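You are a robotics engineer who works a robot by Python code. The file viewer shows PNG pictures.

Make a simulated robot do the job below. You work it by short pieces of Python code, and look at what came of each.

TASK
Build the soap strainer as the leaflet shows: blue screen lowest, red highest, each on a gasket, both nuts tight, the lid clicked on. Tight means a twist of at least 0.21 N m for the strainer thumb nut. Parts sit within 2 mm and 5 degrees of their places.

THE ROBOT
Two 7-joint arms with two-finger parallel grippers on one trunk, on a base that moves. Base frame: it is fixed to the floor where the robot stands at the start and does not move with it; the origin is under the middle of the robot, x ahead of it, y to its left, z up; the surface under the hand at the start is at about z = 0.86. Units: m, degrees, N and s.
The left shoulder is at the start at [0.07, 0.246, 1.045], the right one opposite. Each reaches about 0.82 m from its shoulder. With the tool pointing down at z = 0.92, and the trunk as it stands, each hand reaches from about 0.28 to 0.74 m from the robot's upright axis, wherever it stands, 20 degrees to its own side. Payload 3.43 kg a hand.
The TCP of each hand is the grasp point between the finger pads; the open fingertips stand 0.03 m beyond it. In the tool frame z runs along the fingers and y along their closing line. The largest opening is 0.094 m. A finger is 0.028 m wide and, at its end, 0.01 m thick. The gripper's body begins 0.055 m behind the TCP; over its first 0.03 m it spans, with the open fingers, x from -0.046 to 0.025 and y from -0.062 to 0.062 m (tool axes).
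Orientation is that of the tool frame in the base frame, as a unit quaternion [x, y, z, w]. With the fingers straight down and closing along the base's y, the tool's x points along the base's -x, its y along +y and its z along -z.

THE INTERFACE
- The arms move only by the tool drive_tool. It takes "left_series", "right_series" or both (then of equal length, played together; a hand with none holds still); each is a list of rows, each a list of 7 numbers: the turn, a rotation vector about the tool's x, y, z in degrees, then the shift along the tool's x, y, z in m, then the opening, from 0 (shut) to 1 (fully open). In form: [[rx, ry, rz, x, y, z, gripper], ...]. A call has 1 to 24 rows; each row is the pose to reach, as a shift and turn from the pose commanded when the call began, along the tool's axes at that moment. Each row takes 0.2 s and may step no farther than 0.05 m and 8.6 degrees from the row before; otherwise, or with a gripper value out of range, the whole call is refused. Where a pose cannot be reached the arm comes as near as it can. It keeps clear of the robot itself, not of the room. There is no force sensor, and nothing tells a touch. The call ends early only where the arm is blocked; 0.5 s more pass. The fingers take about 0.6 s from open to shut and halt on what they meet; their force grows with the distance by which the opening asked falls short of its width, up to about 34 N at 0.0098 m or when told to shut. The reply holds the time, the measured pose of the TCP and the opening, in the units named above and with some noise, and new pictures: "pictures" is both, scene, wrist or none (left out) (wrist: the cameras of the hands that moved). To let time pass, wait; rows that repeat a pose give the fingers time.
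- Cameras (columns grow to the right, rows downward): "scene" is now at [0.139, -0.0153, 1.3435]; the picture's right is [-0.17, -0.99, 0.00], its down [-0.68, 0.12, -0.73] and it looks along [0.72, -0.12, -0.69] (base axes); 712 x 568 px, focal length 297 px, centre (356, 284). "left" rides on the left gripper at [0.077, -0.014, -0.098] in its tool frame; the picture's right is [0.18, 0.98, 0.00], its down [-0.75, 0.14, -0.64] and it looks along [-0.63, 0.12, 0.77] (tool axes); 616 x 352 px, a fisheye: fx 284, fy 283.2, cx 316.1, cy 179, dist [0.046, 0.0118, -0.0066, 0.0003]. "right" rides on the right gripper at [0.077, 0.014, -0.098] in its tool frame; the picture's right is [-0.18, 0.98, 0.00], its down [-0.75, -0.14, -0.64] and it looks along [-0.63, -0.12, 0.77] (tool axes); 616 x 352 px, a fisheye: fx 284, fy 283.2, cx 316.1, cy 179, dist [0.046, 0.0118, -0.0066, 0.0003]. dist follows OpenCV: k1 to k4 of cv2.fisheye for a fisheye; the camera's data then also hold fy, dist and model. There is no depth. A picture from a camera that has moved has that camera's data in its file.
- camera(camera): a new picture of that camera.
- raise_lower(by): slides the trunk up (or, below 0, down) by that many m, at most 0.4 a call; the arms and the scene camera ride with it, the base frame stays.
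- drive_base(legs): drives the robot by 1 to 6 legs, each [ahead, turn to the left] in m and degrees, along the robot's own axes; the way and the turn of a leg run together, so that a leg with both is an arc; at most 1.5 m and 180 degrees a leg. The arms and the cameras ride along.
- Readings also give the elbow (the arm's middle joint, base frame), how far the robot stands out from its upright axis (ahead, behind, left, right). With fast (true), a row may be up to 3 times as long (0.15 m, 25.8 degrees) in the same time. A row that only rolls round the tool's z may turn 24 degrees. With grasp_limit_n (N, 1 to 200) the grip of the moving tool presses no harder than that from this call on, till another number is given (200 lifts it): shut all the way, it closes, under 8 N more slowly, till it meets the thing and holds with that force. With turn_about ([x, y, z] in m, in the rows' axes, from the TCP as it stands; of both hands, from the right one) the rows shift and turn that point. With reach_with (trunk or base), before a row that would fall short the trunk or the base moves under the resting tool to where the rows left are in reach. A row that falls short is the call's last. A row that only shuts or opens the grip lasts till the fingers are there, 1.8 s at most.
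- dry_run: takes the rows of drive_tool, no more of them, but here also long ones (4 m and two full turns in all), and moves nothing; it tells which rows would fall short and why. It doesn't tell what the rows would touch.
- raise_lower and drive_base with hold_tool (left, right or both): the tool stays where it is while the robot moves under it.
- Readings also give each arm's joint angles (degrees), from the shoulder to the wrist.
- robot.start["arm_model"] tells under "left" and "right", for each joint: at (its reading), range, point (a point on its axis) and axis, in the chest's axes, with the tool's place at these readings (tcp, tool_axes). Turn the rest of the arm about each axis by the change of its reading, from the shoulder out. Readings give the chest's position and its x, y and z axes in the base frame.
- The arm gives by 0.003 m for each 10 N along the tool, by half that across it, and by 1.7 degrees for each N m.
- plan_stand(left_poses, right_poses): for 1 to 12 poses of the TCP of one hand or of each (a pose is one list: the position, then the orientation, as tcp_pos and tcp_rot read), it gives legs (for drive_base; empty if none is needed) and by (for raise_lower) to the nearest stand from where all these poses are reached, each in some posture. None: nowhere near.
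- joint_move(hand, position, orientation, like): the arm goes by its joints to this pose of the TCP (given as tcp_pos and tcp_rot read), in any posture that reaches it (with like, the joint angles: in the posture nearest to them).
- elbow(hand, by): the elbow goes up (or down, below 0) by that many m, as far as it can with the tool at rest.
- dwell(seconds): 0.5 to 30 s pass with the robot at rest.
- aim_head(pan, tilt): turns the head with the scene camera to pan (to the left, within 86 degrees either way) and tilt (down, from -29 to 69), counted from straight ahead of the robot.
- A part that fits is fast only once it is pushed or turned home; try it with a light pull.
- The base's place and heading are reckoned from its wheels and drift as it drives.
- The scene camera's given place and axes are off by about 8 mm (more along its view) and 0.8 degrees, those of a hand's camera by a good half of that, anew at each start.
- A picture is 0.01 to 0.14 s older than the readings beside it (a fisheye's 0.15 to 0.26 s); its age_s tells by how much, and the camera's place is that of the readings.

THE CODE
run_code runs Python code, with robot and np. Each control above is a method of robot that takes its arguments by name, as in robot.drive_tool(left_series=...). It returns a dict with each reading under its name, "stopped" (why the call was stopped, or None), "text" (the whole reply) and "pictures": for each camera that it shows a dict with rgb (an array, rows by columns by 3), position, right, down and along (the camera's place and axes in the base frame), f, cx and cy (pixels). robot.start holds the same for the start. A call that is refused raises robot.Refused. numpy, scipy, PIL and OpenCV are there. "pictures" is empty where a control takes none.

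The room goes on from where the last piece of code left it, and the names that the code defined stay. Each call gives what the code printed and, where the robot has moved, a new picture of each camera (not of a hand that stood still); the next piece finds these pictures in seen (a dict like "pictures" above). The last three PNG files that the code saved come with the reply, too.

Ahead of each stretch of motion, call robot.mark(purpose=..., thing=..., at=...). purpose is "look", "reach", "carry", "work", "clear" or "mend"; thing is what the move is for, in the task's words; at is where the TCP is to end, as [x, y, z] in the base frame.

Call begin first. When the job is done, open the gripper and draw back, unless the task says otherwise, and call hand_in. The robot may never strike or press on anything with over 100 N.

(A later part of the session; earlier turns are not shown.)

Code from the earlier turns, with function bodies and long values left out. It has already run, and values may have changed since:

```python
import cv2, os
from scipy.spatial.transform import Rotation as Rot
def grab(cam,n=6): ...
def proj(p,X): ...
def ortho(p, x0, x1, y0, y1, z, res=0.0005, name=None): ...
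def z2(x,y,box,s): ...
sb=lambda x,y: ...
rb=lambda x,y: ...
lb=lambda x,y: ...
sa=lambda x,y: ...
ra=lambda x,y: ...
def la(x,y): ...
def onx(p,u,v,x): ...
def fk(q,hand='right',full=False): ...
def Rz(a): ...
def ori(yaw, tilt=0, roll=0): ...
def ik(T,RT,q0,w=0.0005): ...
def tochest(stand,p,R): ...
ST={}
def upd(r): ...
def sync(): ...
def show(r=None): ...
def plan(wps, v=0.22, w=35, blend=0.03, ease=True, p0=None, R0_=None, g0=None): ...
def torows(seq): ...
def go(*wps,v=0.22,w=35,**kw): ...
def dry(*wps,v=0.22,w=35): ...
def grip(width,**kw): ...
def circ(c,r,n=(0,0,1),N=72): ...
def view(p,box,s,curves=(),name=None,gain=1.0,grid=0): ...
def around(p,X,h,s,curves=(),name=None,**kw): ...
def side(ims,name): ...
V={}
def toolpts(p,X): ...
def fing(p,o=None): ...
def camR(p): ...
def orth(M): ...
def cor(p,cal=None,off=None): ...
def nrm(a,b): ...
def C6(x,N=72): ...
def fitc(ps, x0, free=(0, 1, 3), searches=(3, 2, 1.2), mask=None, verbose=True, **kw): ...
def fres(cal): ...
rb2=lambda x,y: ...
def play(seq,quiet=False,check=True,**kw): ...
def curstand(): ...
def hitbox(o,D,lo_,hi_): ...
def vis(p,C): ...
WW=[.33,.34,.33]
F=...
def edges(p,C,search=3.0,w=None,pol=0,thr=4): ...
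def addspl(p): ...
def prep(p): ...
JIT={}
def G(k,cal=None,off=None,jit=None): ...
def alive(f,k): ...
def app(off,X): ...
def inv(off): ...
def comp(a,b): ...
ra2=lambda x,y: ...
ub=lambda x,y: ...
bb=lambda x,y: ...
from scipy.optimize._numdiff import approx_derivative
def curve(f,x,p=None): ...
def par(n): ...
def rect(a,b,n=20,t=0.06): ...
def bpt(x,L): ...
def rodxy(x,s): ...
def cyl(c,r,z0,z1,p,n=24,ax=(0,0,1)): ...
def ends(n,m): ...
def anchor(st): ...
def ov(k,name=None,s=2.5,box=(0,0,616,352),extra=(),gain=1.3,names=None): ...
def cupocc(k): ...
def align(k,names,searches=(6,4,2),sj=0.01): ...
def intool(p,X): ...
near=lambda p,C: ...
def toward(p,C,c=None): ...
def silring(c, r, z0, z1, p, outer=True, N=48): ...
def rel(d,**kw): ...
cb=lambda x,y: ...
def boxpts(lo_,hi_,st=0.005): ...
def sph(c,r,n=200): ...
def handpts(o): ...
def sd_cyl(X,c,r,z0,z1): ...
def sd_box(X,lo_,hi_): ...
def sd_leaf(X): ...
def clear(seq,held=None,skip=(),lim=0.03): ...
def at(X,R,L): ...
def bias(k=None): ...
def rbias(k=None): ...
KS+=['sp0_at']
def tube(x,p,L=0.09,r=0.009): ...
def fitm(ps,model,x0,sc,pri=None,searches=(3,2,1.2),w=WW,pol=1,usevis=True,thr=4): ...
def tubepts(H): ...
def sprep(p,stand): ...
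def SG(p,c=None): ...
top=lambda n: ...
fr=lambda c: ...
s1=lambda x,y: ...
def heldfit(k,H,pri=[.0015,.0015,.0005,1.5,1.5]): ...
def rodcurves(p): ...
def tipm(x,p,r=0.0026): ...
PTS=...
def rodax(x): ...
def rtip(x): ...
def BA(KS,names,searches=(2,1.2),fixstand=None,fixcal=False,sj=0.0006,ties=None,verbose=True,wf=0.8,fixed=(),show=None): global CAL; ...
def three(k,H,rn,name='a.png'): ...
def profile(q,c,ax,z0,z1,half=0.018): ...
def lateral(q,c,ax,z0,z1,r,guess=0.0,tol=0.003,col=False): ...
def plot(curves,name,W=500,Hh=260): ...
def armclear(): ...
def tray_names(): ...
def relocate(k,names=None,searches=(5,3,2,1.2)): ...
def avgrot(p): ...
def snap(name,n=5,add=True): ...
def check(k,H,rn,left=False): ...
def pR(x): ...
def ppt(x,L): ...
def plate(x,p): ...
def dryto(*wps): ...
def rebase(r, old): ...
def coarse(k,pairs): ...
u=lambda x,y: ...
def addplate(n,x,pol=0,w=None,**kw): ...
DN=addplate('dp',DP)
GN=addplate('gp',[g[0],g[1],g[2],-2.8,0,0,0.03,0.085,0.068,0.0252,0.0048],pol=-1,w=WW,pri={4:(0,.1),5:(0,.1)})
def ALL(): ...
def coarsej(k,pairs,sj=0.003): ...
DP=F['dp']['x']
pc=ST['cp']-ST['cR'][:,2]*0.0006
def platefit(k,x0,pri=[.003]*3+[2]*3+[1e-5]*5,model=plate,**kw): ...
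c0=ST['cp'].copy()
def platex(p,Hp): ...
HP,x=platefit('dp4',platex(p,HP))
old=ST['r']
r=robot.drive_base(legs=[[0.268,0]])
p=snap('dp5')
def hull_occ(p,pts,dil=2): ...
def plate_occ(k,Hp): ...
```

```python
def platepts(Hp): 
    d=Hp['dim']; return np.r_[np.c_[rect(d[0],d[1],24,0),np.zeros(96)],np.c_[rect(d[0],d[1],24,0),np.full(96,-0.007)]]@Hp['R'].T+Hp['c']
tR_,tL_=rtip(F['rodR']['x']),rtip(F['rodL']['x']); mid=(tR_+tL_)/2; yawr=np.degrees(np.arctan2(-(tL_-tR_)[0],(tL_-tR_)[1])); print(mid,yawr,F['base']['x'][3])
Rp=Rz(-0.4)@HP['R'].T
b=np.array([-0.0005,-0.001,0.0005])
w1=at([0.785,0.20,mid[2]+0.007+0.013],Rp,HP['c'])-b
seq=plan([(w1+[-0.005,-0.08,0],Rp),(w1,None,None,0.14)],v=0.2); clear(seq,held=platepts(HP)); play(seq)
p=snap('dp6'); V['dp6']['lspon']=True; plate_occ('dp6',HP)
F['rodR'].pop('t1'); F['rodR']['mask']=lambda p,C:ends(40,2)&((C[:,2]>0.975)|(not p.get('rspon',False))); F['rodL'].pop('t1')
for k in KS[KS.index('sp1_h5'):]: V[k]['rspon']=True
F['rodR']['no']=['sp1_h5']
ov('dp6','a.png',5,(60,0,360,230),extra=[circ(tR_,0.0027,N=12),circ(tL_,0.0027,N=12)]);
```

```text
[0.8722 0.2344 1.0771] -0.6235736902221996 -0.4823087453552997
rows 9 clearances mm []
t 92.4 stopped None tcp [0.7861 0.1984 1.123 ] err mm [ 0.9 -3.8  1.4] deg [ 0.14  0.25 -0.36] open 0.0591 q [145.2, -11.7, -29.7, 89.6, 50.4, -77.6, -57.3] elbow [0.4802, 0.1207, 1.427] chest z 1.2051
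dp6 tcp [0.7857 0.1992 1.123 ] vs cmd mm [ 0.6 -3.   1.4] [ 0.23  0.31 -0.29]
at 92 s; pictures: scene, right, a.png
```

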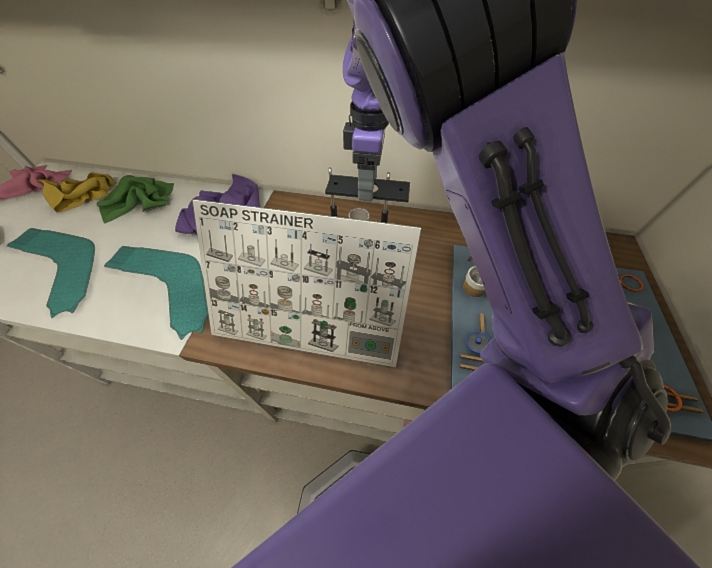

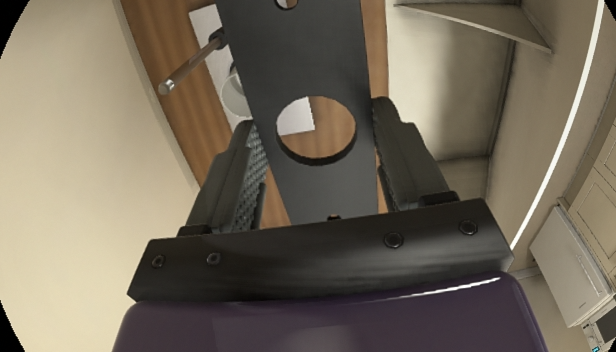

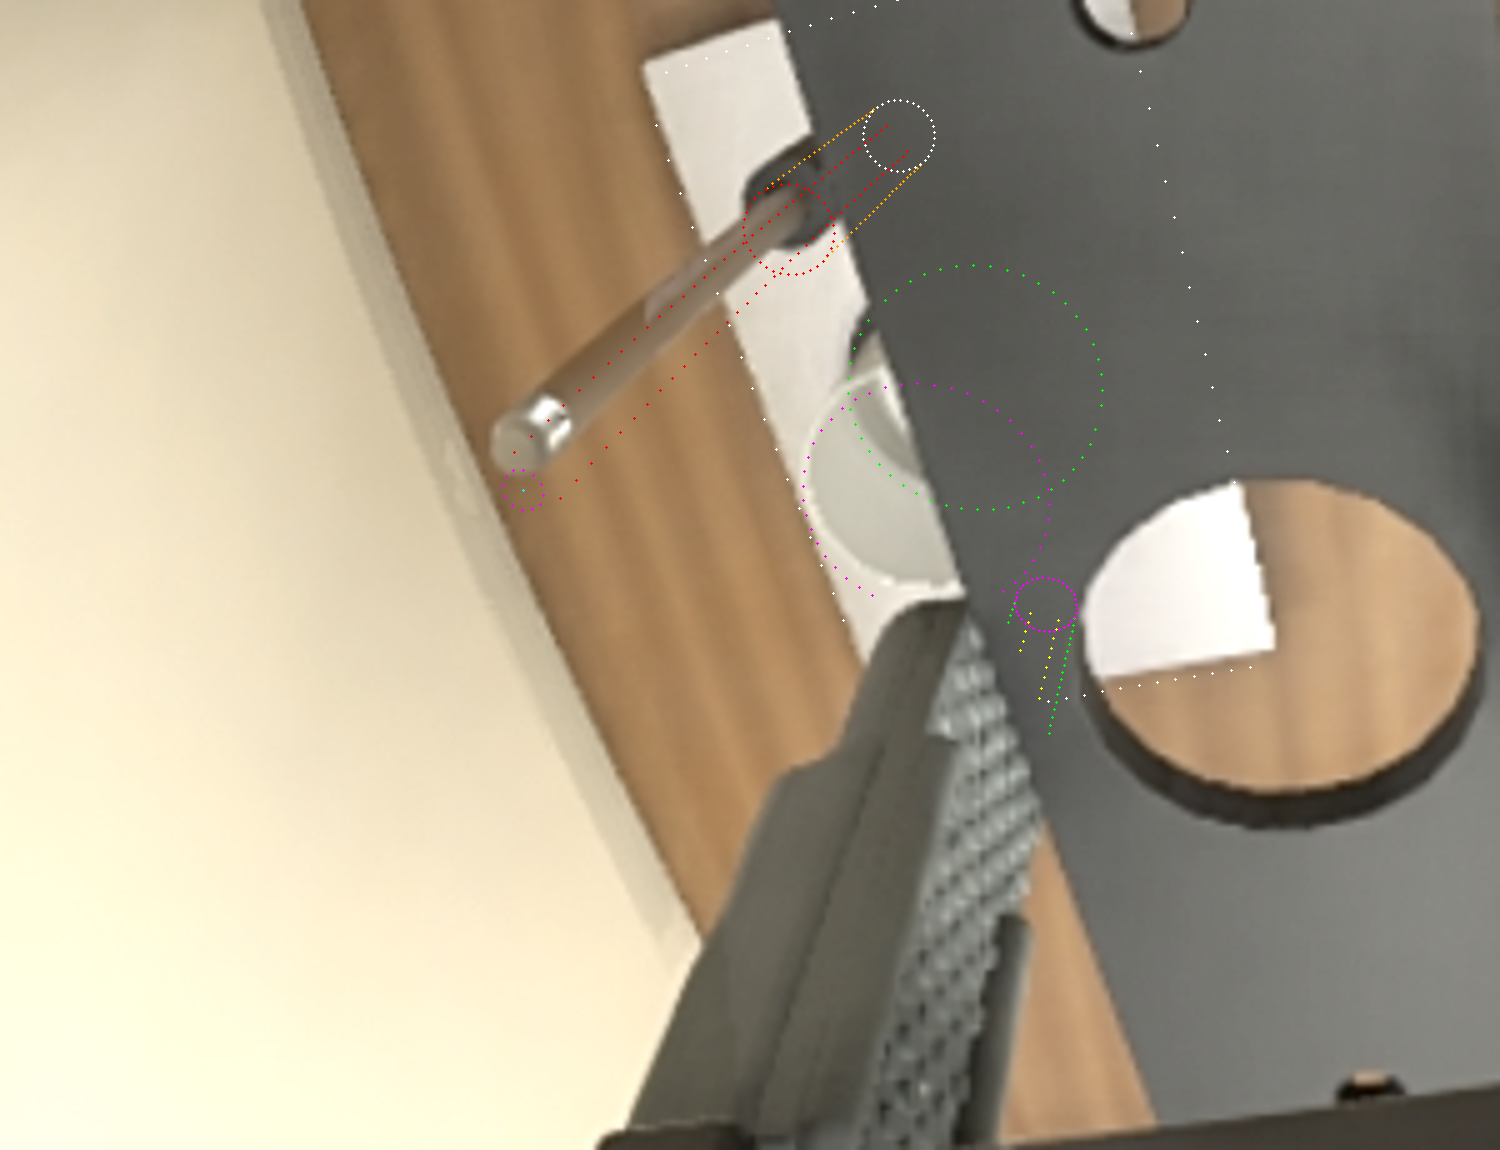

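```python
u5=lambda x,y:z2(x,y,(60,0),5); b_=F['base']['x']
PTS['tipR']['dp6']=u5(513,449)
coarse('dp6',[(tR_,u5(513,449)),(bpt(b_,[b_[4],-b_[5],0]),u5(643,66)),(bpt(b_,[-b_[4],b_[5],0]),u5(1276,647)),(top('rsp'),u5(790,203))])
BA(KS,ALL(),searches=(2,1.5,1.2),fixstand=3,verbose=3,show=['base','rodR','rodL','lsp','rsp'])
anchor(4); print([(n,c,round(m,2)) for k,n,c,m in ST['obs'] if k in('dp5','dp6')])
tR_,tL_=rtip(F['rodR']['x']),rtip(F['rodL']['x']); print(tR_,tL_,F['base']['x'][:4],F['rsp']['x'],F['lsp']['x'])
HP,x=platefit('dp6',platex(G('dp6'),HP))
ov('dp6','a.png',5,(60,0,400,230),extra=[c for c,*_ in plate(x,0)]);
```

```text
stand offset [ 0.0009  0.0056 -0.2073] [ 0.5  0.4 -0.7 -0.9  0.4  0.  -0.5  0.1]
CAL [-0.0003 -0.0007 -0.0033 -0.2039 -0.5446  0.086 ] sd [0.0002 0.0002 0.0003 0.0328 0.0356 0.0444] med 0.108
{0: array([ 0.0032, -0.0175, -1.7199]), 1: array([ 0.0036, -0.0174, -1.7921]), 2: array([ 0.0042,  0.0014, -0.115 ]), 4: array([0.0007, 0.0044, 0.0226])}
  dp3 jit mm [-0.8  0.6 -0.3] [-0.    0.03  0.06] true-cmd [-1.7  0.7  1.5] n 246
  dp5 jit mm [0. 0. 0.] [0. 0. 0.] true-cmd [-0.8 -2.6  1.1] n 0
  dp6 jit mm [0.  0.  0.1] [-0.06  0.   -0.  ] true-cmd [ 0.6 -3.   1.5] n 90
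  base [ 0.8714  0.2326  0.8714 -0.492   0.0597  0.1     0.0682  0.004   0.2075] sd mm [0.8 0.7 0.3] []
  rodR [ 0.8709  0.1649  0.8714 -0.0001  0.0002  0.2056] sd mm [0.7 0.7 0.3] [('sp0_grip', 'rodRb', 0.5), ('sp0_grip2', 'rodRb', 0.45), ('sp1_h1', 'rodR', 0.81), ('sp1_h1', 'rodRt', 0.72)]
  rodL [0.8722 0.3021 0.8714 0.0002 0.0003 0.2057] sd mm [0.9 0.8 0.3] [('start', 'rodL', 0.7), ('base3', 'rodLb', 0.74), ('base4', 'rodLb', 0.49), ('base5', 'rodLb', 0.58)]
  lsp [0.8719 0.3008 0.8716 0.0088 0.0904] sd mm [0.9 0.7 0.3] []
  rsp [0.8715 0.1649 0.8715 0.0089 0.0903] sd mm [0.7 0.7 0.4] []
[('base', 30, 0.1), ('rodR', 33, 0.3), ('rodRt', 2, 0.16), ('cupt', 12, 0.16), ('rspt', 13, 0.18)]
[0.8702 0.1607 1.0771] [0.8718 0.2979 1.0771] [ 0.8708  0.2282  0.8714 -0.5146] [0.871  0.1605 0.8715 0.0089 0.0903] [0.8714 0.2963 0.8716 0.0088 0.0904]
fit [ 0.786   0.1979  1.0981 -0.6121  1.5179 -0.2678  0.0298  0.0848  0.0681  0.0213  0.0048] sd [0.0001 0.0002 0.0003 0.1136 0.5802 0.2932 0.     0.     0.     0.     0.    ] n 75 med 0.17 inl 0.91
plate in tool [ 0.0016 -0.0002  0.025 ] [-1.5572  0.3097  0.3428]
at 92 s; pictures: a.png
```

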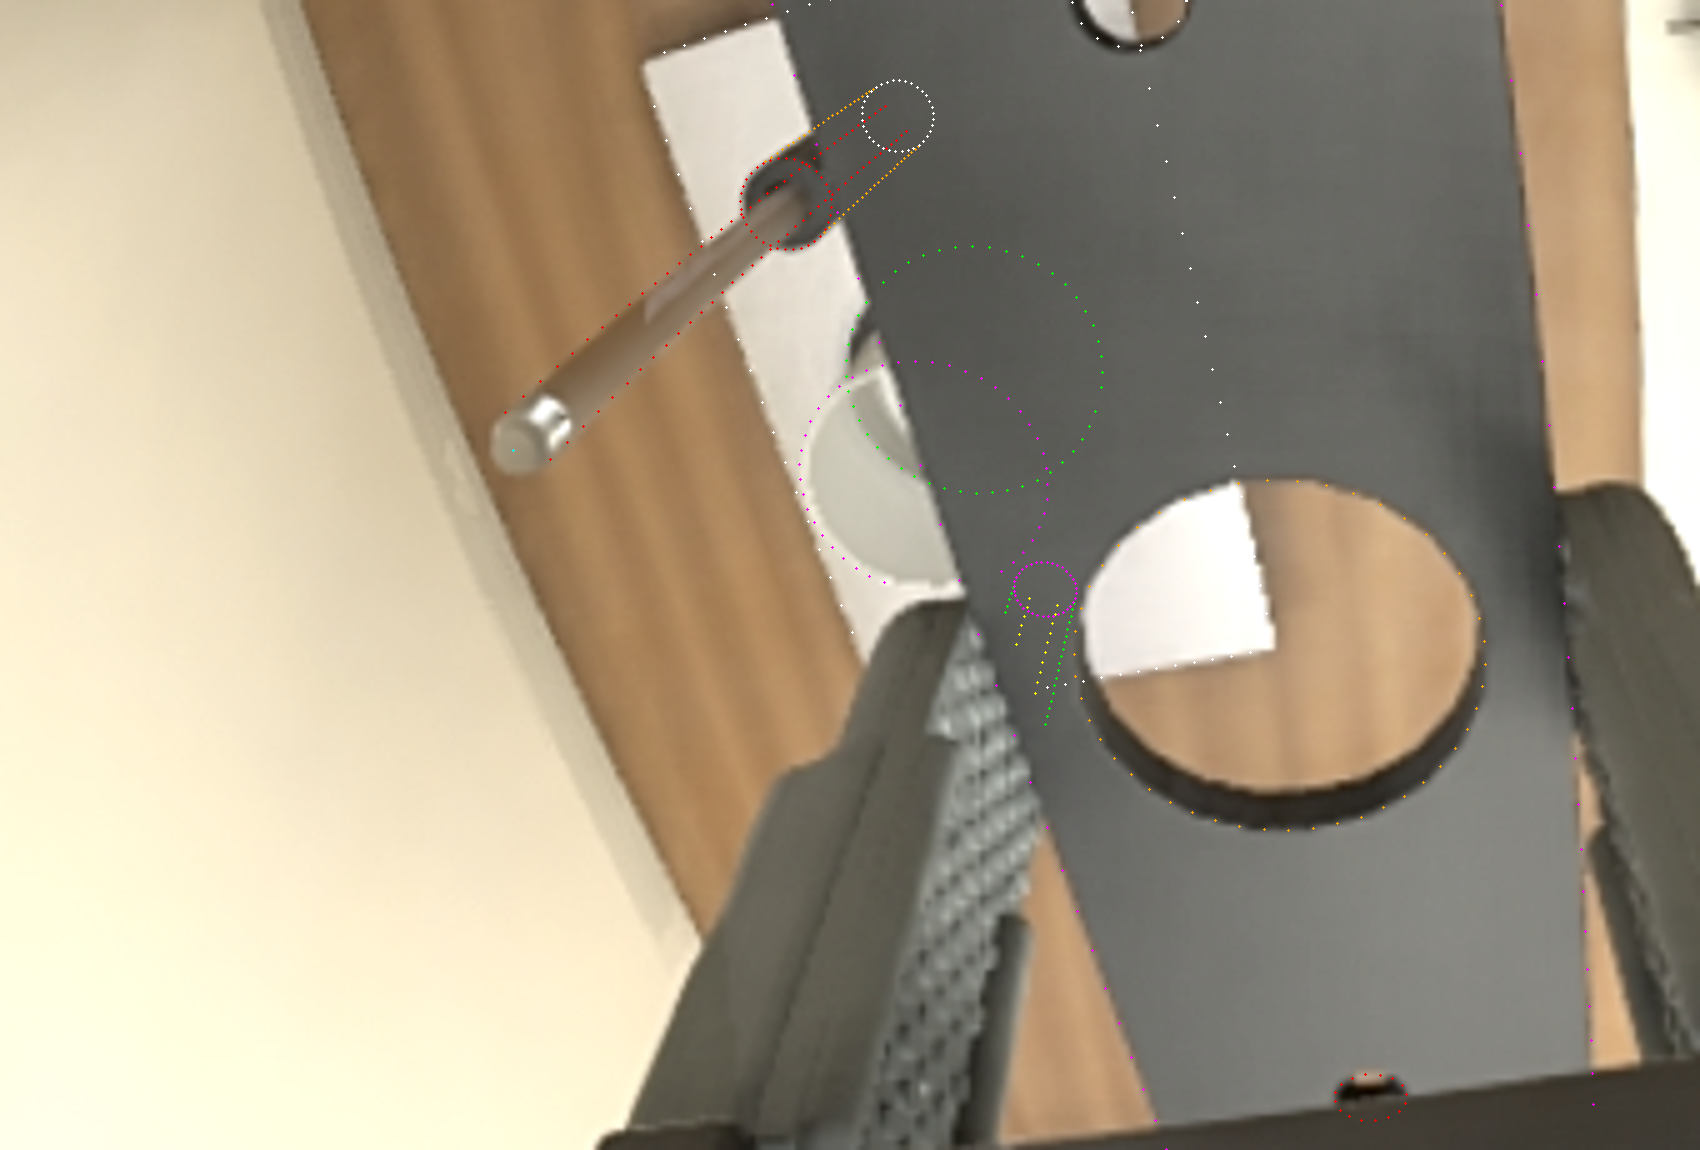

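```python
HP['R']=HP['R']@Rot.from_euler('y',-1.0,degrees=True).as_matrix() if False else HP['R']
p=G('dp6'); mid=np.array([0.871,0.2286,1.0771])
d=mid+[0,0,0.013]-toolpts(p,HP['c']); print(d)
c0=ST['cp'].copy()
seq=plan([(c0+d*[0.8,0.85,0.2],),(c0+d,None,None,0.05)],v=0.12); clear(seq,held=platepts(HP)); play(seq)
p=snap('dp7',n=8); V['dp7']['lspon']=V['dp7']['rspon']=True; plate_occ('dp7',HP)
def pcheck(k,Hp,names):
    p=G(k); x=platex(p,Hp); pc=[c for c,*_ in plate(x,0)]
    tips=[circ(rtip(F[n]['x']),0.0027,N=16) for n in('rodR','rodL')]
    print('model: holes minus tips mm',[((ppt(x,[0,s*x[8],0])-rtip(F[n]['x']))*1000).round(1) for s,n in((-1,'rodR'),(1,'rodL'))])
    side([ov(k,None,16,(266,0,306,40),extra=pc+tips,names=[],gain=1.5),ov(k,None,7,(265,85,370,230),extra=[],names=names,gain=1.5)],'a.png')
    S=SG(sprep(grab('scene',12),ST['stand'])); Lc=sprep(grab('left',12),ST['stand'])
    view(S,(310,140,415,205),14,pc+tips+[cyl(F[n]['x'][:3],0.004,0.12,0.2,S,12) for n in('rodR','rodL')],'b.png',gain=1.3)
    view(Lc,(0,0,100,120),9,[],'c.png',gain=1.2)
pcheck('dp7',HP,['base','seat','cupt','lsp','lspb','lspt','rodL'])
```

```text
[ 0.085   0.0307 -0.008 ]
rows 7 clearances mm [(13, 'rodR', 'held', 6), (14, 'rodL', 'held', 3)]
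t 94.2 stopped None tcp [0.8704 0.2307 1.1154] err mm [ 0.2 -2.2  1.7] deg [ 0.22  0.   -0.2 ] open 0.0591 q [129.3, -0.5, -29.2, 59.9, 49.6, -88.1, -47.0] elbow [0.5545, 0.1215, 1.3662] chest z 1.2051
dp7 tcp [0.8698 0.2319 1.1154] vs cmd mm [-0.4 -1.   1.8] [ 0.22 -0.01 -0.3 ]
model: holes minus tips mm [array([-0.8,  1.9, 12.9]), array([-1. ,  0.7, 13.7])]
at 94 s; pictures: scene, right, a.png, b.png, c.png
```

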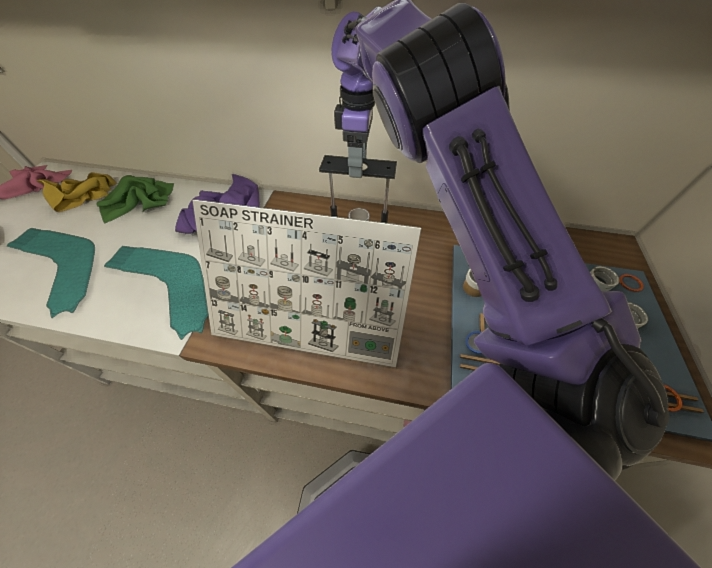

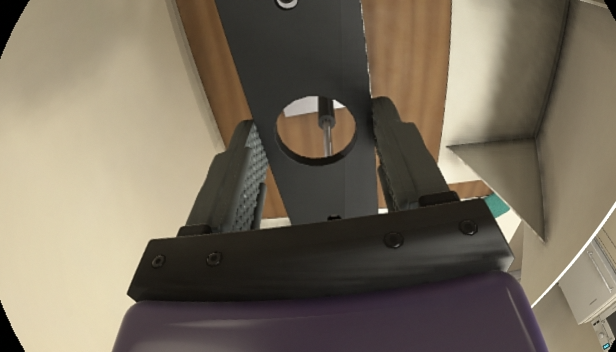

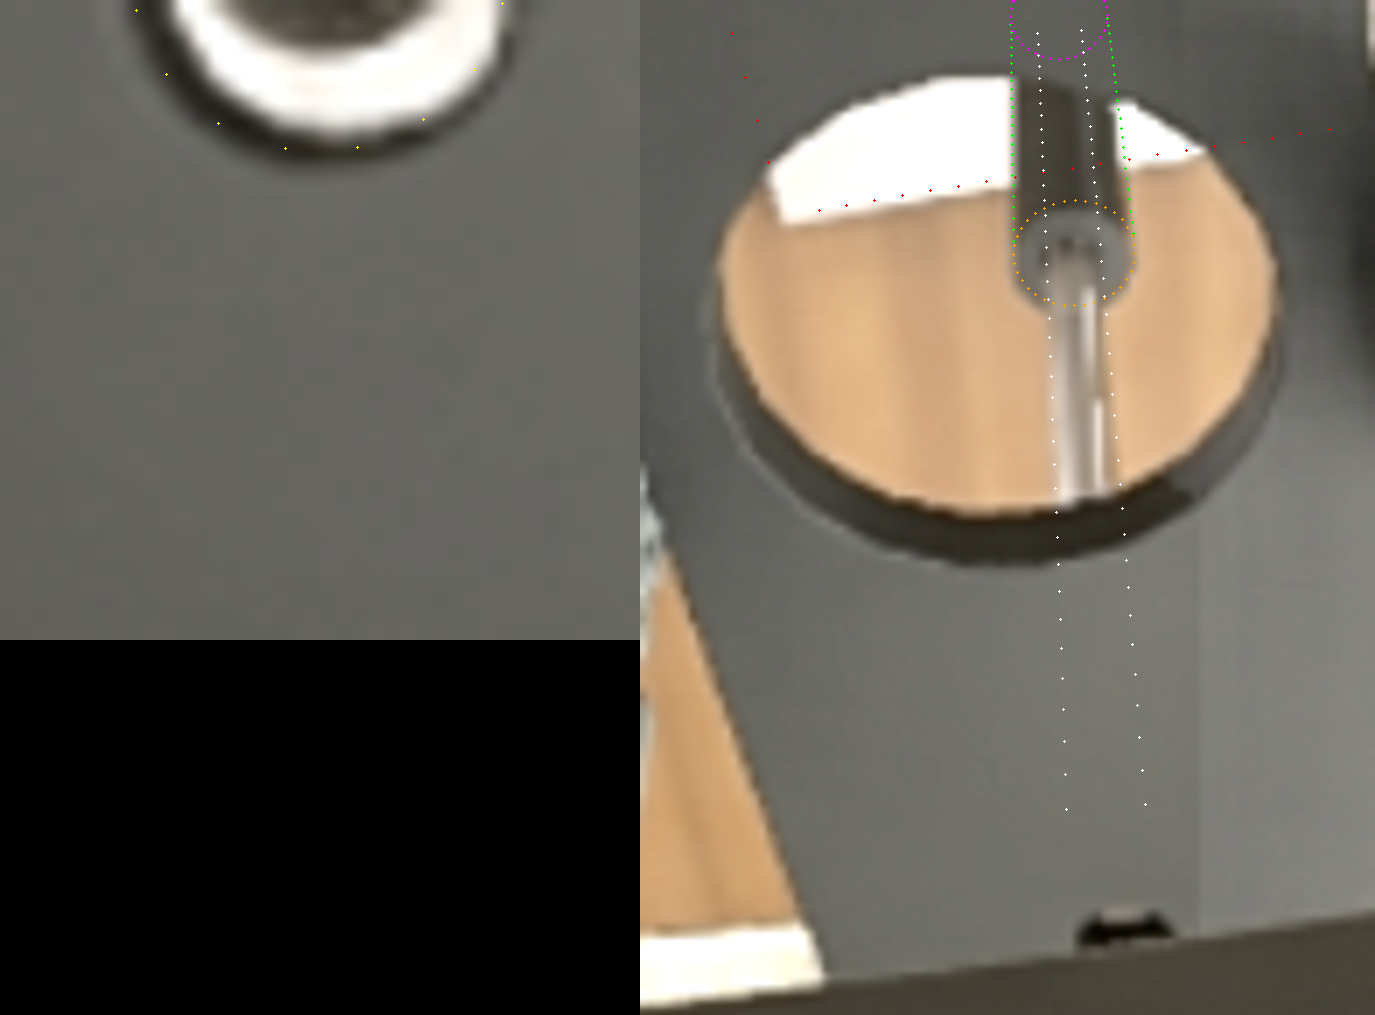

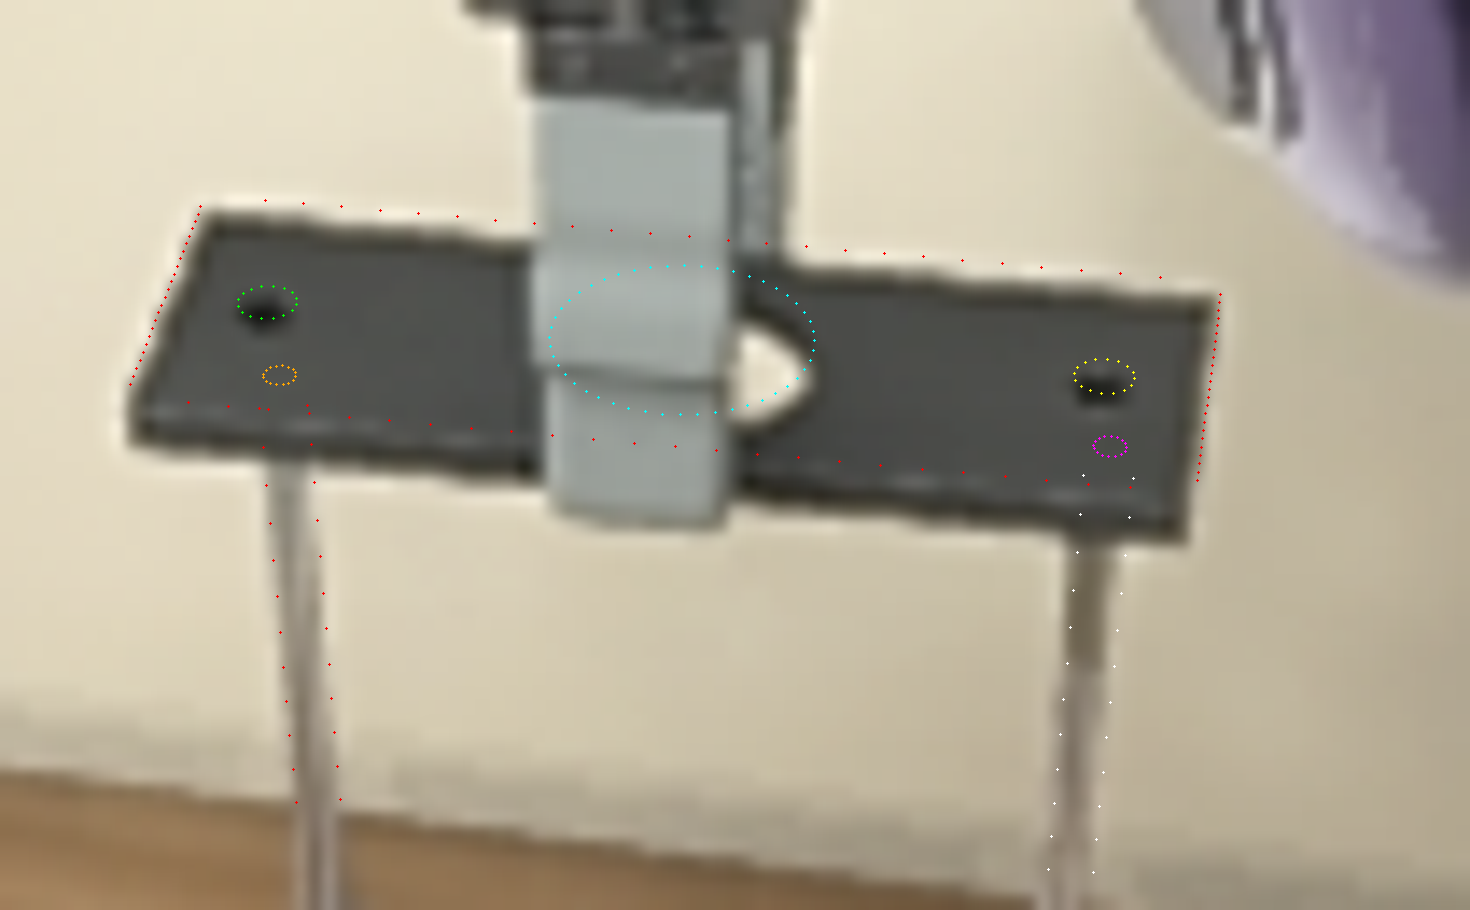

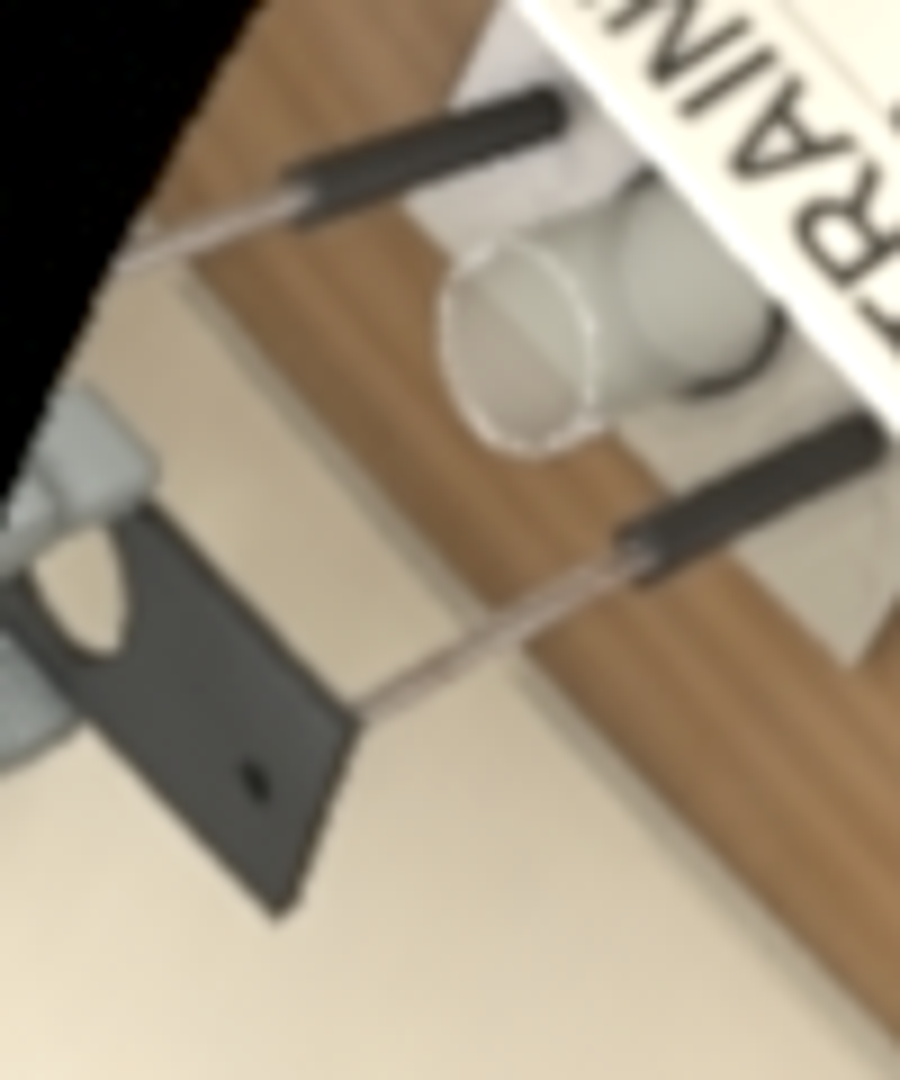

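```python
def fitjit(k,model,sj=0.002,sr=0.12,searches=(3,2,1.2)):
    # model(p) -> list of (curve, mask, options); moves only this view
    j=JIT.get(k,np.zeros(6)).copy(); sc=np.array([1e-3]*3+[.1]*3)
    for s in searches:
        p=G(k,jit=j); E=[]
        for C,m,o in model(p):
            e,n,ok=edges(p,C,s,**{a:b for a,b in o.items() if a!='wt'}); ok&=m; E.append((e,n,ok,o.get('wt',1)))
        def f(d):
            q=G(k,jit=j+d*sc); return np.concatenate([np.sum((proj(q,it[0])-e)*n,1)[ok] for it,(e,n,ok,wt) in zip(model(q),E)])
        w0=np.concatenate([np.full(ok.sum(),wt) for e,n,ok,wt in E]); d=np.zeros(6)
        for it in range(4):
            r0=f(d); W=w0/.6/np.sqrt(1+(r0/(max(.35,s/2) if it==0 else .4))**2); g=lambda z:np.r_[f(z)*W,(j+z*sc)/([sj]*3+[sr]*3)]
            J=approx_derivative(g,d,abs_step=1e-3); d=d-np.linalg.solve(J.T@J,J.T@g(d))
        r0=f(d); j=j+d*sc
    JIT[k]=j; i=0; out=[]
    for e,n,ok,wt in E: out.append((int(ok.sum()),round(float(np.median(np.abs(r0[i:i+ok.sum()]))),2) if ok.sum() else 0)); i+=ok.sum()
    print('jit',j,'sd',np.sqrt(np.diag(np.linalg.inv(J.T@J)))*sc,out)
def notocc(k,p,C):
    uv=np.clip(proj(p,C).round().astype(int),0,[615,351]); return ~V[k]['occ'][uv[:,1],uv[:,0]]&vis(p,C)
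def m7(p,k='dp7'):
    C=circ(rtip(F['rodR']['x'])-[0,0,0.0013],0.004,N=60); uv=proj(p,C); out=[(C,uv[:,1]>0.3,dict(w=WW,pol=1,thr=10))]
    for n in('base','lsp','lspt','rodL'):
        f=F[n]; C=curve(f,np.array(F[par(n)]['x']),p); out.append((C,notocc(k,p,C)&f['mask'](p,C),dict(w=f['w'],pol=f['pol'],wt=f.get('wt',1))))
    return out
_e=edges
def edges(p,C,search=3.0,w=None,pol=0,thr=4):
    e,n,ok=_e(p,C,search,w,pol,thr)
    if p.get('edgeok'):
        uv=proj(p,C); near=(uv[:,1]<=3)&(uv[:,1]>0)
        if near.any():
            q=dict(p); q['cy']=p['cy']+8; q['spl']=[np.pad(s,((8,0),(0,0)),mode='edge') for s in p['spl']]
            e2,n2,ok2=_e(q,C,search,w,pol,thr); e2[:,1]-=8; e[near]=e2[near]; ok[near]=ok2[near]&(e2[near,1]>0.3)
    return e,n,ok
V['dp7']['edgeok']=True; JIT['dp7']=np.array([-0.0008,-0.0015,0,0,0,0])
fitjit('dp7',m7)
p=G('dp7'); x=platex(p,HP); print('holes minus tips mm',[((ppt(x,[0,s*x[8],0])-rtip(F[n]['x']))*1000).round(1) for s,n in((-1,'rodR'),(1,'rodL'))])
side([ov('dp7',None,20,(270,0,304,20),extra=[m7(p)[0][0],plate(x,0)[2][0]],names=[],gain=1.2),ov('dp7',None,9,(275,90,360,170),names=['base','lsp','lspt','rodL'],gain=1.3)],'a.png')
```

```text
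jit [-0.0004 -0.0014 -0.0004 -0.0025  0.0426  0.0442] sd [0.0002 0.0001 0.0008 0.0929 0.0899 0.0905] [(15, 0.01), (9, 0.1), (25, 0.09), (13, 0.11), (11, 0.19)]
holes minus tips mm [array([-1.1,  0.5, 12.6]), array([-1.4, -0.7, 13.4])]
at 94 s; pictures: a.png
```

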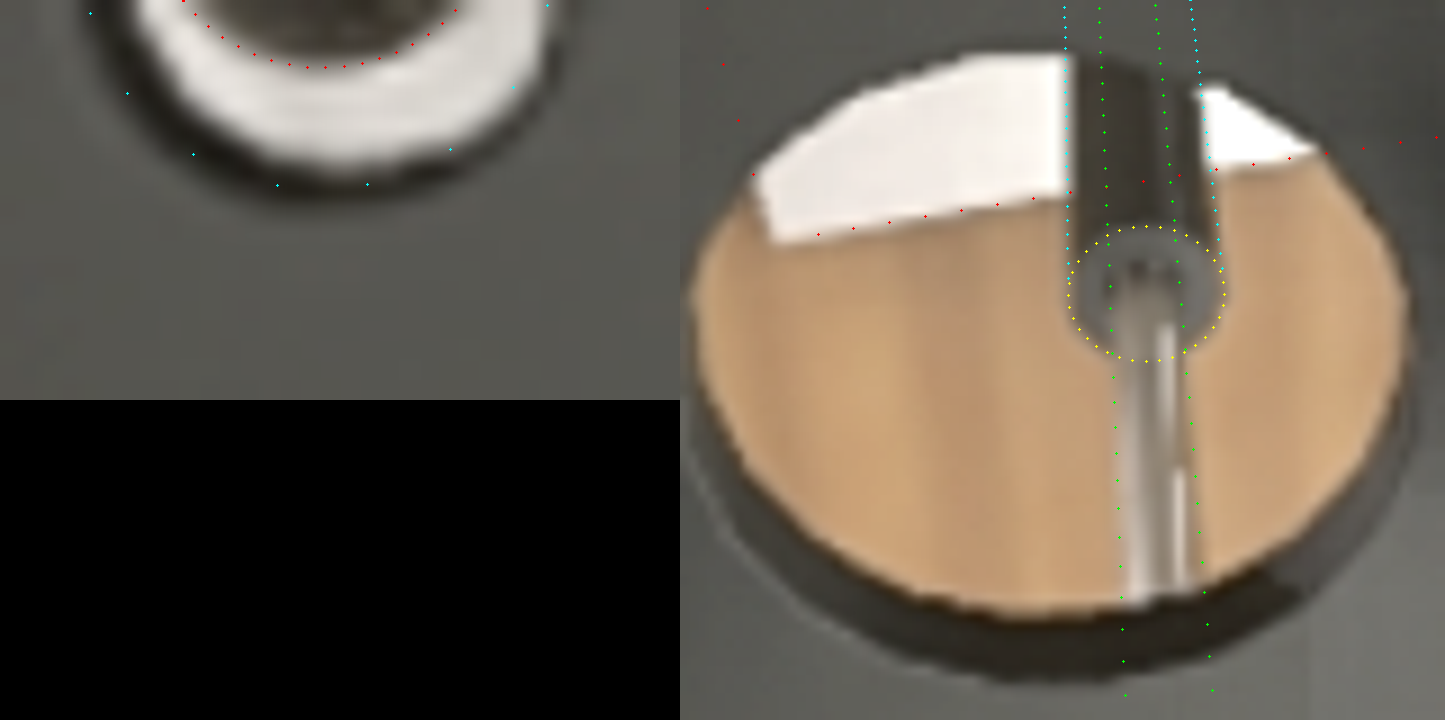

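```python
import inspect
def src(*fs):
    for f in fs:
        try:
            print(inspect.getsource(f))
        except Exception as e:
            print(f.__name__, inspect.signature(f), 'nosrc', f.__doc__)
names=[n for n,v in globals().items() if inspect.isfunction(v)]
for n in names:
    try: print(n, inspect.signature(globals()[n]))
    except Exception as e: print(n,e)
print(ST['cp'],ST['p'],ST['o'])
print(list(V.keys())[-10:])
print(HP)
```

```text
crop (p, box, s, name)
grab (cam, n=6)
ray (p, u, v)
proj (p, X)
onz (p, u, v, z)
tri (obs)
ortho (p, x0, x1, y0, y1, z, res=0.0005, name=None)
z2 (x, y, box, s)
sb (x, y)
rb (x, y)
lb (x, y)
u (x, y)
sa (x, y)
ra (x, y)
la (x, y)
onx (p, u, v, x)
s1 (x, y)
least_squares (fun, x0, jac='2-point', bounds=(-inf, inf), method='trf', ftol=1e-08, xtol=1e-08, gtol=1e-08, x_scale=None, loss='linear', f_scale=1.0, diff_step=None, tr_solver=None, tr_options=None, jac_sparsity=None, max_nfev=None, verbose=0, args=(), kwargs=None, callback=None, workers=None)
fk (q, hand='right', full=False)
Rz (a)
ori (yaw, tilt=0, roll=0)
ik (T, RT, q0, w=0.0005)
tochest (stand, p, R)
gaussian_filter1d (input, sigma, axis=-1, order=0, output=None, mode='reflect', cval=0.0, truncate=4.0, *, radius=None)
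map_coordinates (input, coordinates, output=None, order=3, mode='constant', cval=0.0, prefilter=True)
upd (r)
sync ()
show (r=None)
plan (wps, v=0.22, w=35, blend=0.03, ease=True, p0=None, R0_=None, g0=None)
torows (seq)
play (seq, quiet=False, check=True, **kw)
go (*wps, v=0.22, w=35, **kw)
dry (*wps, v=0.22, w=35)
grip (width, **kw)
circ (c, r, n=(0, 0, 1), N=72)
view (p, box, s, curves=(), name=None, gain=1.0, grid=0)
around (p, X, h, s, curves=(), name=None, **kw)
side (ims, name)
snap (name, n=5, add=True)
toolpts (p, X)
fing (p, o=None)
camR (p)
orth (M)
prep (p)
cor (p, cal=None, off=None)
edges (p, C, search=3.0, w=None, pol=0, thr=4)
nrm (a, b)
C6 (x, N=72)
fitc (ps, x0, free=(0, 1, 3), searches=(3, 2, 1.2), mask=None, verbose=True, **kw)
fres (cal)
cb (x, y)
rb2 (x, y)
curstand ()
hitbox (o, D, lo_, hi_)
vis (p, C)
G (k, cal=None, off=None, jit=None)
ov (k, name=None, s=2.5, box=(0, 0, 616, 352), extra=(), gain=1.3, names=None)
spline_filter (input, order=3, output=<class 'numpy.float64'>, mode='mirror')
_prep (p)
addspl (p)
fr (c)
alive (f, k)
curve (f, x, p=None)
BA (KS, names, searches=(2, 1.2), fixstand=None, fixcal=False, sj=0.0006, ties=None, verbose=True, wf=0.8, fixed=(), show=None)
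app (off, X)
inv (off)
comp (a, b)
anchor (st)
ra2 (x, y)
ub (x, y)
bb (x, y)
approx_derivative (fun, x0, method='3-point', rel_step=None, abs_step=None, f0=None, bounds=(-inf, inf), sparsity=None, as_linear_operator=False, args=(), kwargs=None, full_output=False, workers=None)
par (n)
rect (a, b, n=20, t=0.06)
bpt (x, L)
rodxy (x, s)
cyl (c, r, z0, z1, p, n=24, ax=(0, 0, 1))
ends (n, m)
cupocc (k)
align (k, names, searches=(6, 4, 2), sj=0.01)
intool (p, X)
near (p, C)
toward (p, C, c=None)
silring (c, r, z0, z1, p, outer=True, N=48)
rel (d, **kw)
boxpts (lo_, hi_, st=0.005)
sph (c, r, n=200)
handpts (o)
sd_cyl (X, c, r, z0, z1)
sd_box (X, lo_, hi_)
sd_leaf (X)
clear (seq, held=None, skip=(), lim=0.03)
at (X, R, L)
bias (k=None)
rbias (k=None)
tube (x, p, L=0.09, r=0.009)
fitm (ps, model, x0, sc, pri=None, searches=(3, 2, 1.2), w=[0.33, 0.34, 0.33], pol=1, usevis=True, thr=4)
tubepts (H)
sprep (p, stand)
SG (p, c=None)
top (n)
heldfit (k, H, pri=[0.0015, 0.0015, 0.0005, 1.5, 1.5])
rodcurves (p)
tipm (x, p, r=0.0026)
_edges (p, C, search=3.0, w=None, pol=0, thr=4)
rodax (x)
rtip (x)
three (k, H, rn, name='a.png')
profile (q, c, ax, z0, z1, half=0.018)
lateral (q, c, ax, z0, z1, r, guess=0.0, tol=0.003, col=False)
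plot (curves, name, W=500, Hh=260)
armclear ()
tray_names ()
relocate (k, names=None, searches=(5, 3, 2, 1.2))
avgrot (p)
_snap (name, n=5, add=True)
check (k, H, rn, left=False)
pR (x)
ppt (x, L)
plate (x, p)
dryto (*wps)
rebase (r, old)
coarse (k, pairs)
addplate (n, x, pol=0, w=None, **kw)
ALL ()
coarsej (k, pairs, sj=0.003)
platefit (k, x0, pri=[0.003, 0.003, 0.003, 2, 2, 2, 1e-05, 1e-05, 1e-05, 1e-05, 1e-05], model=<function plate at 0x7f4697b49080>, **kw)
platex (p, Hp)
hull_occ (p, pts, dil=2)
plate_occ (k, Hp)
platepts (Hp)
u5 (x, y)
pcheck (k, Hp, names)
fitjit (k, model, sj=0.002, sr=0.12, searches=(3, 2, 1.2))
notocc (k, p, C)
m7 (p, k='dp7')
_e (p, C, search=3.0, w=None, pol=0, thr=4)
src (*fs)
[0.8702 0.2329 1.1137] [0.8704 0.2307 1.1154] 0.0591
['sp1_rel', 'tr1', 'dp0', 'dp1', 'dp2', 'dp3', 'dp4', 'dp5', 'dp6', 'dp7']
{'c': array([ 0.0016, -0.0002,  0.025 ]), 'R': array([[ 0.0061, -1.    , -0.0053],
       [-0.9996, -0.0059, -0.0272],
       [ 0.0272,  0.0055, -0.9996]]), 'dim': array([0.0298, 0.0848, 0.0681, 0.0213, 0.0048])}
at 94 s; pictures: none, as the robot has not moved
```

```python
robot.mark(purpose='carry',thing='dark plate',at=[0.8715,0.2328,0.992])
c0=ST['cp'].copy()
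go((c0+[0.00125,-0.0001,-0.002],None,None,0.02),(c0+[0.00125,-0.0001,-0.024],None,None,0.03))
p=snap('dp8'); V['dp8']['lspon']=V['dp8']['rspon']=True
x=platex(p,HP); pc=[c for c,*_ in plate(x,0)]
view(p,(0,0,616,352),2.5,pc,'a.png',gain=1.3)
HP8,x8=platefit('dp8',x)
```

```text
t 95.6 stopped None tcp [0.8694 0.2296 1.1034] err mm [-2.  -3.2 13.7] deg [-0.03 -0.73 -0.2 ] open 0.0591 q [127.9, -0.3, -29.0, 60.2, 48.8, -85.6, -48.1] elbow [0.5606, 0.1238, 1.3621] chest z 1.205
dp8 tcp [0.8699 0.2305 1.103 ] vs cmd mm [-1.5 -2.4 13.3] [ 0.04 -0.6  -0.24]
fit [ 0.8706  0.2292  1.0778 -0.3916  0.6372 -0.006   0.0298  0.0848  0.0681  0.0213  0.0048] sd [0.0001 0.0002 0.0003 0.106  0.6232 0.2885 0.     0.     0.     0.     0.    ] n 73 med 0.19 inl 0.89
plate in tool [ 0.0015 -0.0003  0.0252] [-1.6147  0.4429  0.2123]
at 96 s; pictures: scene, right, left, a.png
```

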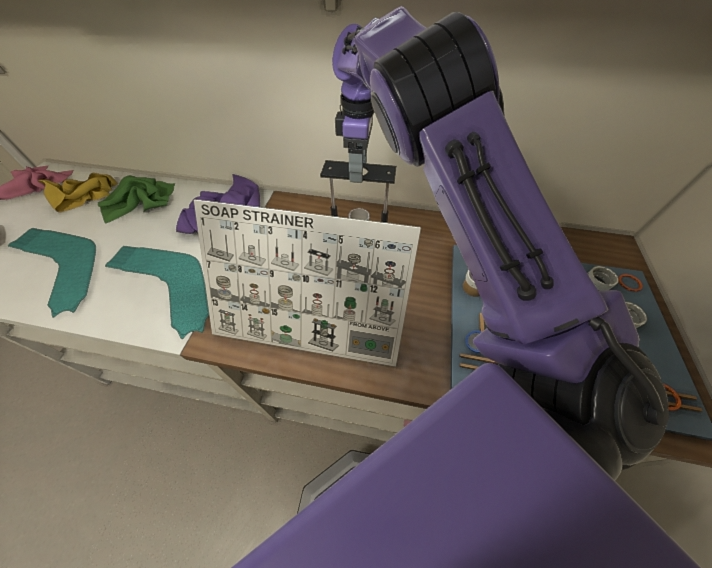

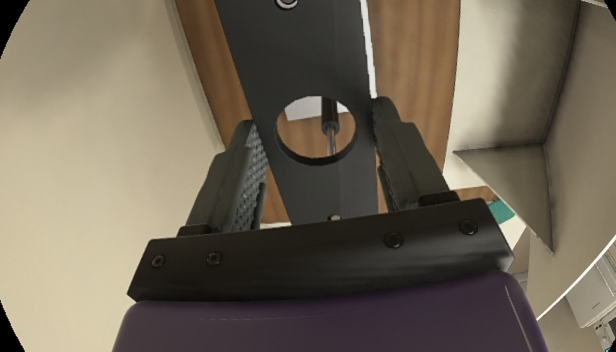

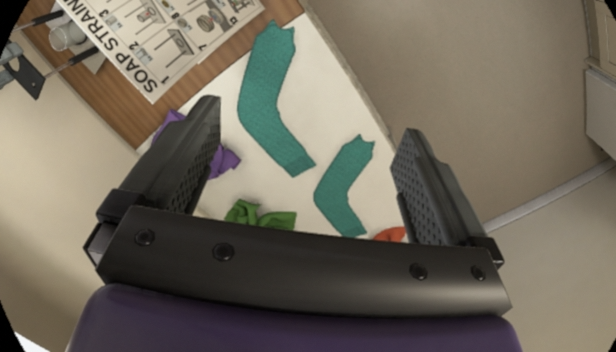

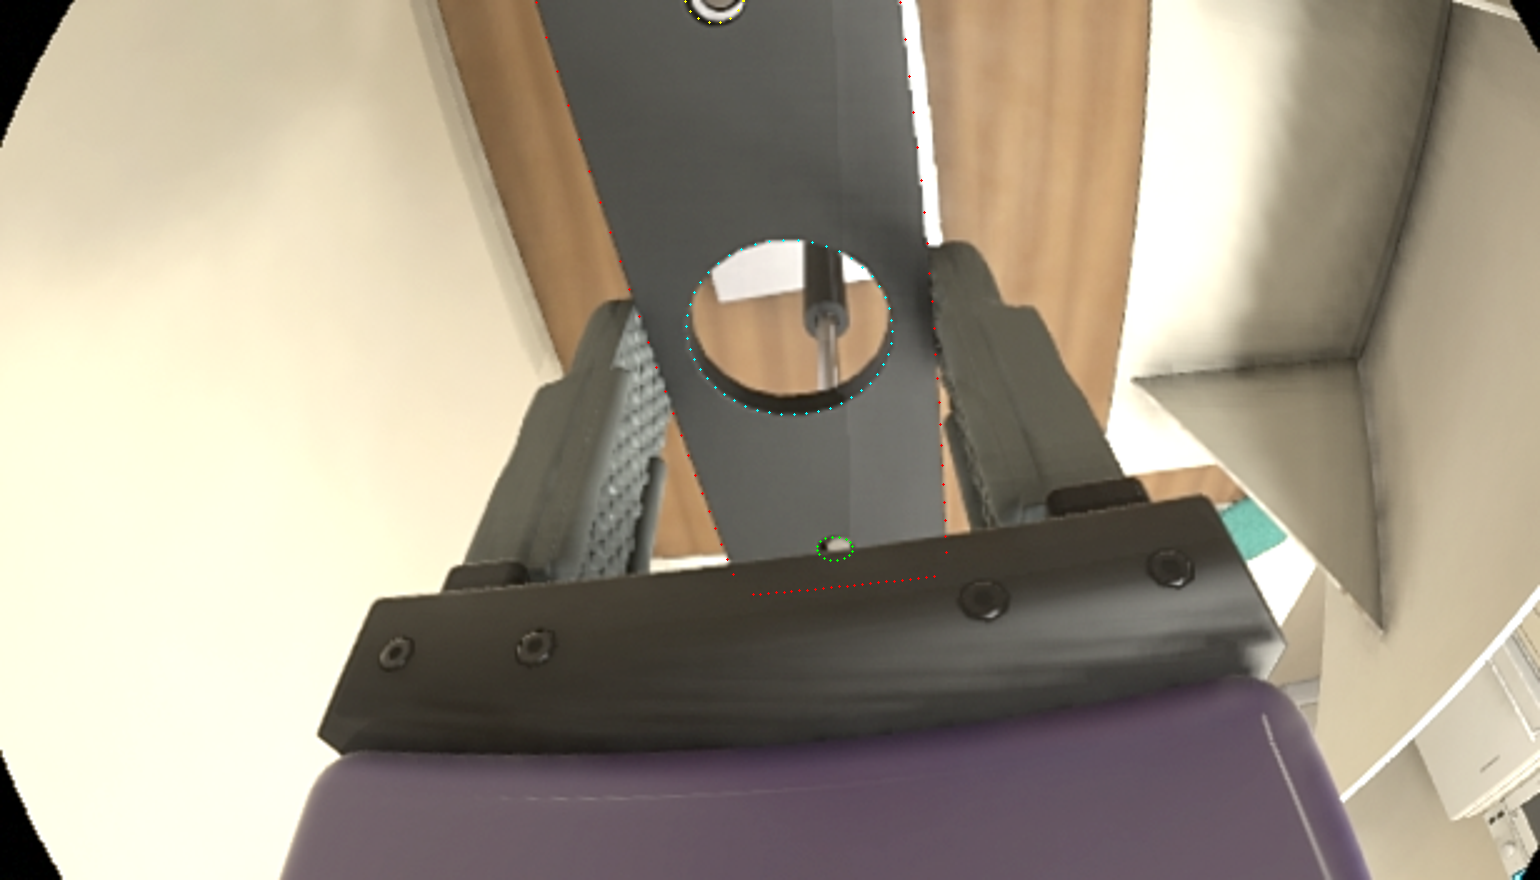

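```python
print(ST['r']['text'])
print([ (j['at'],j['range']) for j in robot.start['arm_model']['right']['joints']] if 'joints' in robot.start['arm_model']['right'] else robot.start['arm_model']['right'])
r=robot.camera(camera='right'); print(r['text'])
pcheck('dp8',HP8,['base','lsp','lspt','rodL'])
```

```text
t: 95.6
left_tcp_pos: [0.4484, 0.5942, 1.3586]
left_tcp_rot: [-0.363, 0.932, -0.002, 0.002]
left_opening: 0.0941
left_joint angles: [148.7, -2.1, 15.6, 45.0, 41.5, -131.3, 60.7]
left_elbow: [0.1789, 0.4319, 1.4375]
right_tcp_pos: [0.8694, 0.2296, 1.1034]
right_tcp_rot: [-0.706, 0.708, -0.004, 0.009]
right_opening: 0.0591
right_joint angles: [127.9, -0.3, -29.0, 60.2, 48.8, -85.6, -48.1]
right_elbow: [0.5606, 0.1238, 1.3621]
right joints allow a turn about the tool's z of: [220.0, -160.0]
trunk travel left (down, up): [-0.785, 0.055]
robot x, y, heading: [0.1512, 0.1038, 42.7]
stands out: [0.667, 0.272, 0.309, 0.46]
chest position: [0.1514, 0.1, 1.205]
chest axes: [[0.7346, 0.6785, 0.0019], [-0.6785, 0.7346, -0.0018], [-0.0026, 0.0, 1.0]]
head pan, tilt: [-35.0, 55.1]
{'at': [168.03, 2.95, -12.28, 70.62, 40.51, -119.82, 28.14], 'range': [[-66.0, 170.0], [-23.0, 147.0], [-147.0, 147.0], [2.0, 144.0], [-164.0, 164.0], [-164.0, 164.0], [-172.0, 172.0]], 'point': [[0.0699, -0.177, 0.0001], [0.0699, -0.2462, 0.0001], [0.0878, -0.2507, 0.085], [0.1581, -0.2674, 0.2767], [0.2581, -0.29, 0.3193], [0.4783, -0.3395, 0.3472], [0.4783, -0.3395, 0.2922]], 'axis': [[0.0, -1.0, 0.0001], [0.9783, 0.0, -0.2072], [0.2069, -0.0514, 0.977], [0.2186, 0.9758, 0.0051], [0.9683, -0.2175, 0.1231], [0.4086, -0.7636, -0.5], [0.0004, 0.0, -1.0]], 'slides': [False, False, False, False, False, False, False], 'tcp': [0.4784, -0.3395, 0.1572], 'tool_axes': [[-1.0, 0.0, -0.0004], [0.0, 1.0, 0.0],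 [0.0004, 0.0, -1.0]]}
taken
model: holes minus tips mm [array([-0.1,  0.5,  0.7]), array([-0.7, -0.7,  0.7])]
at 96 s; pictures: a.png, b.png, c.png
```

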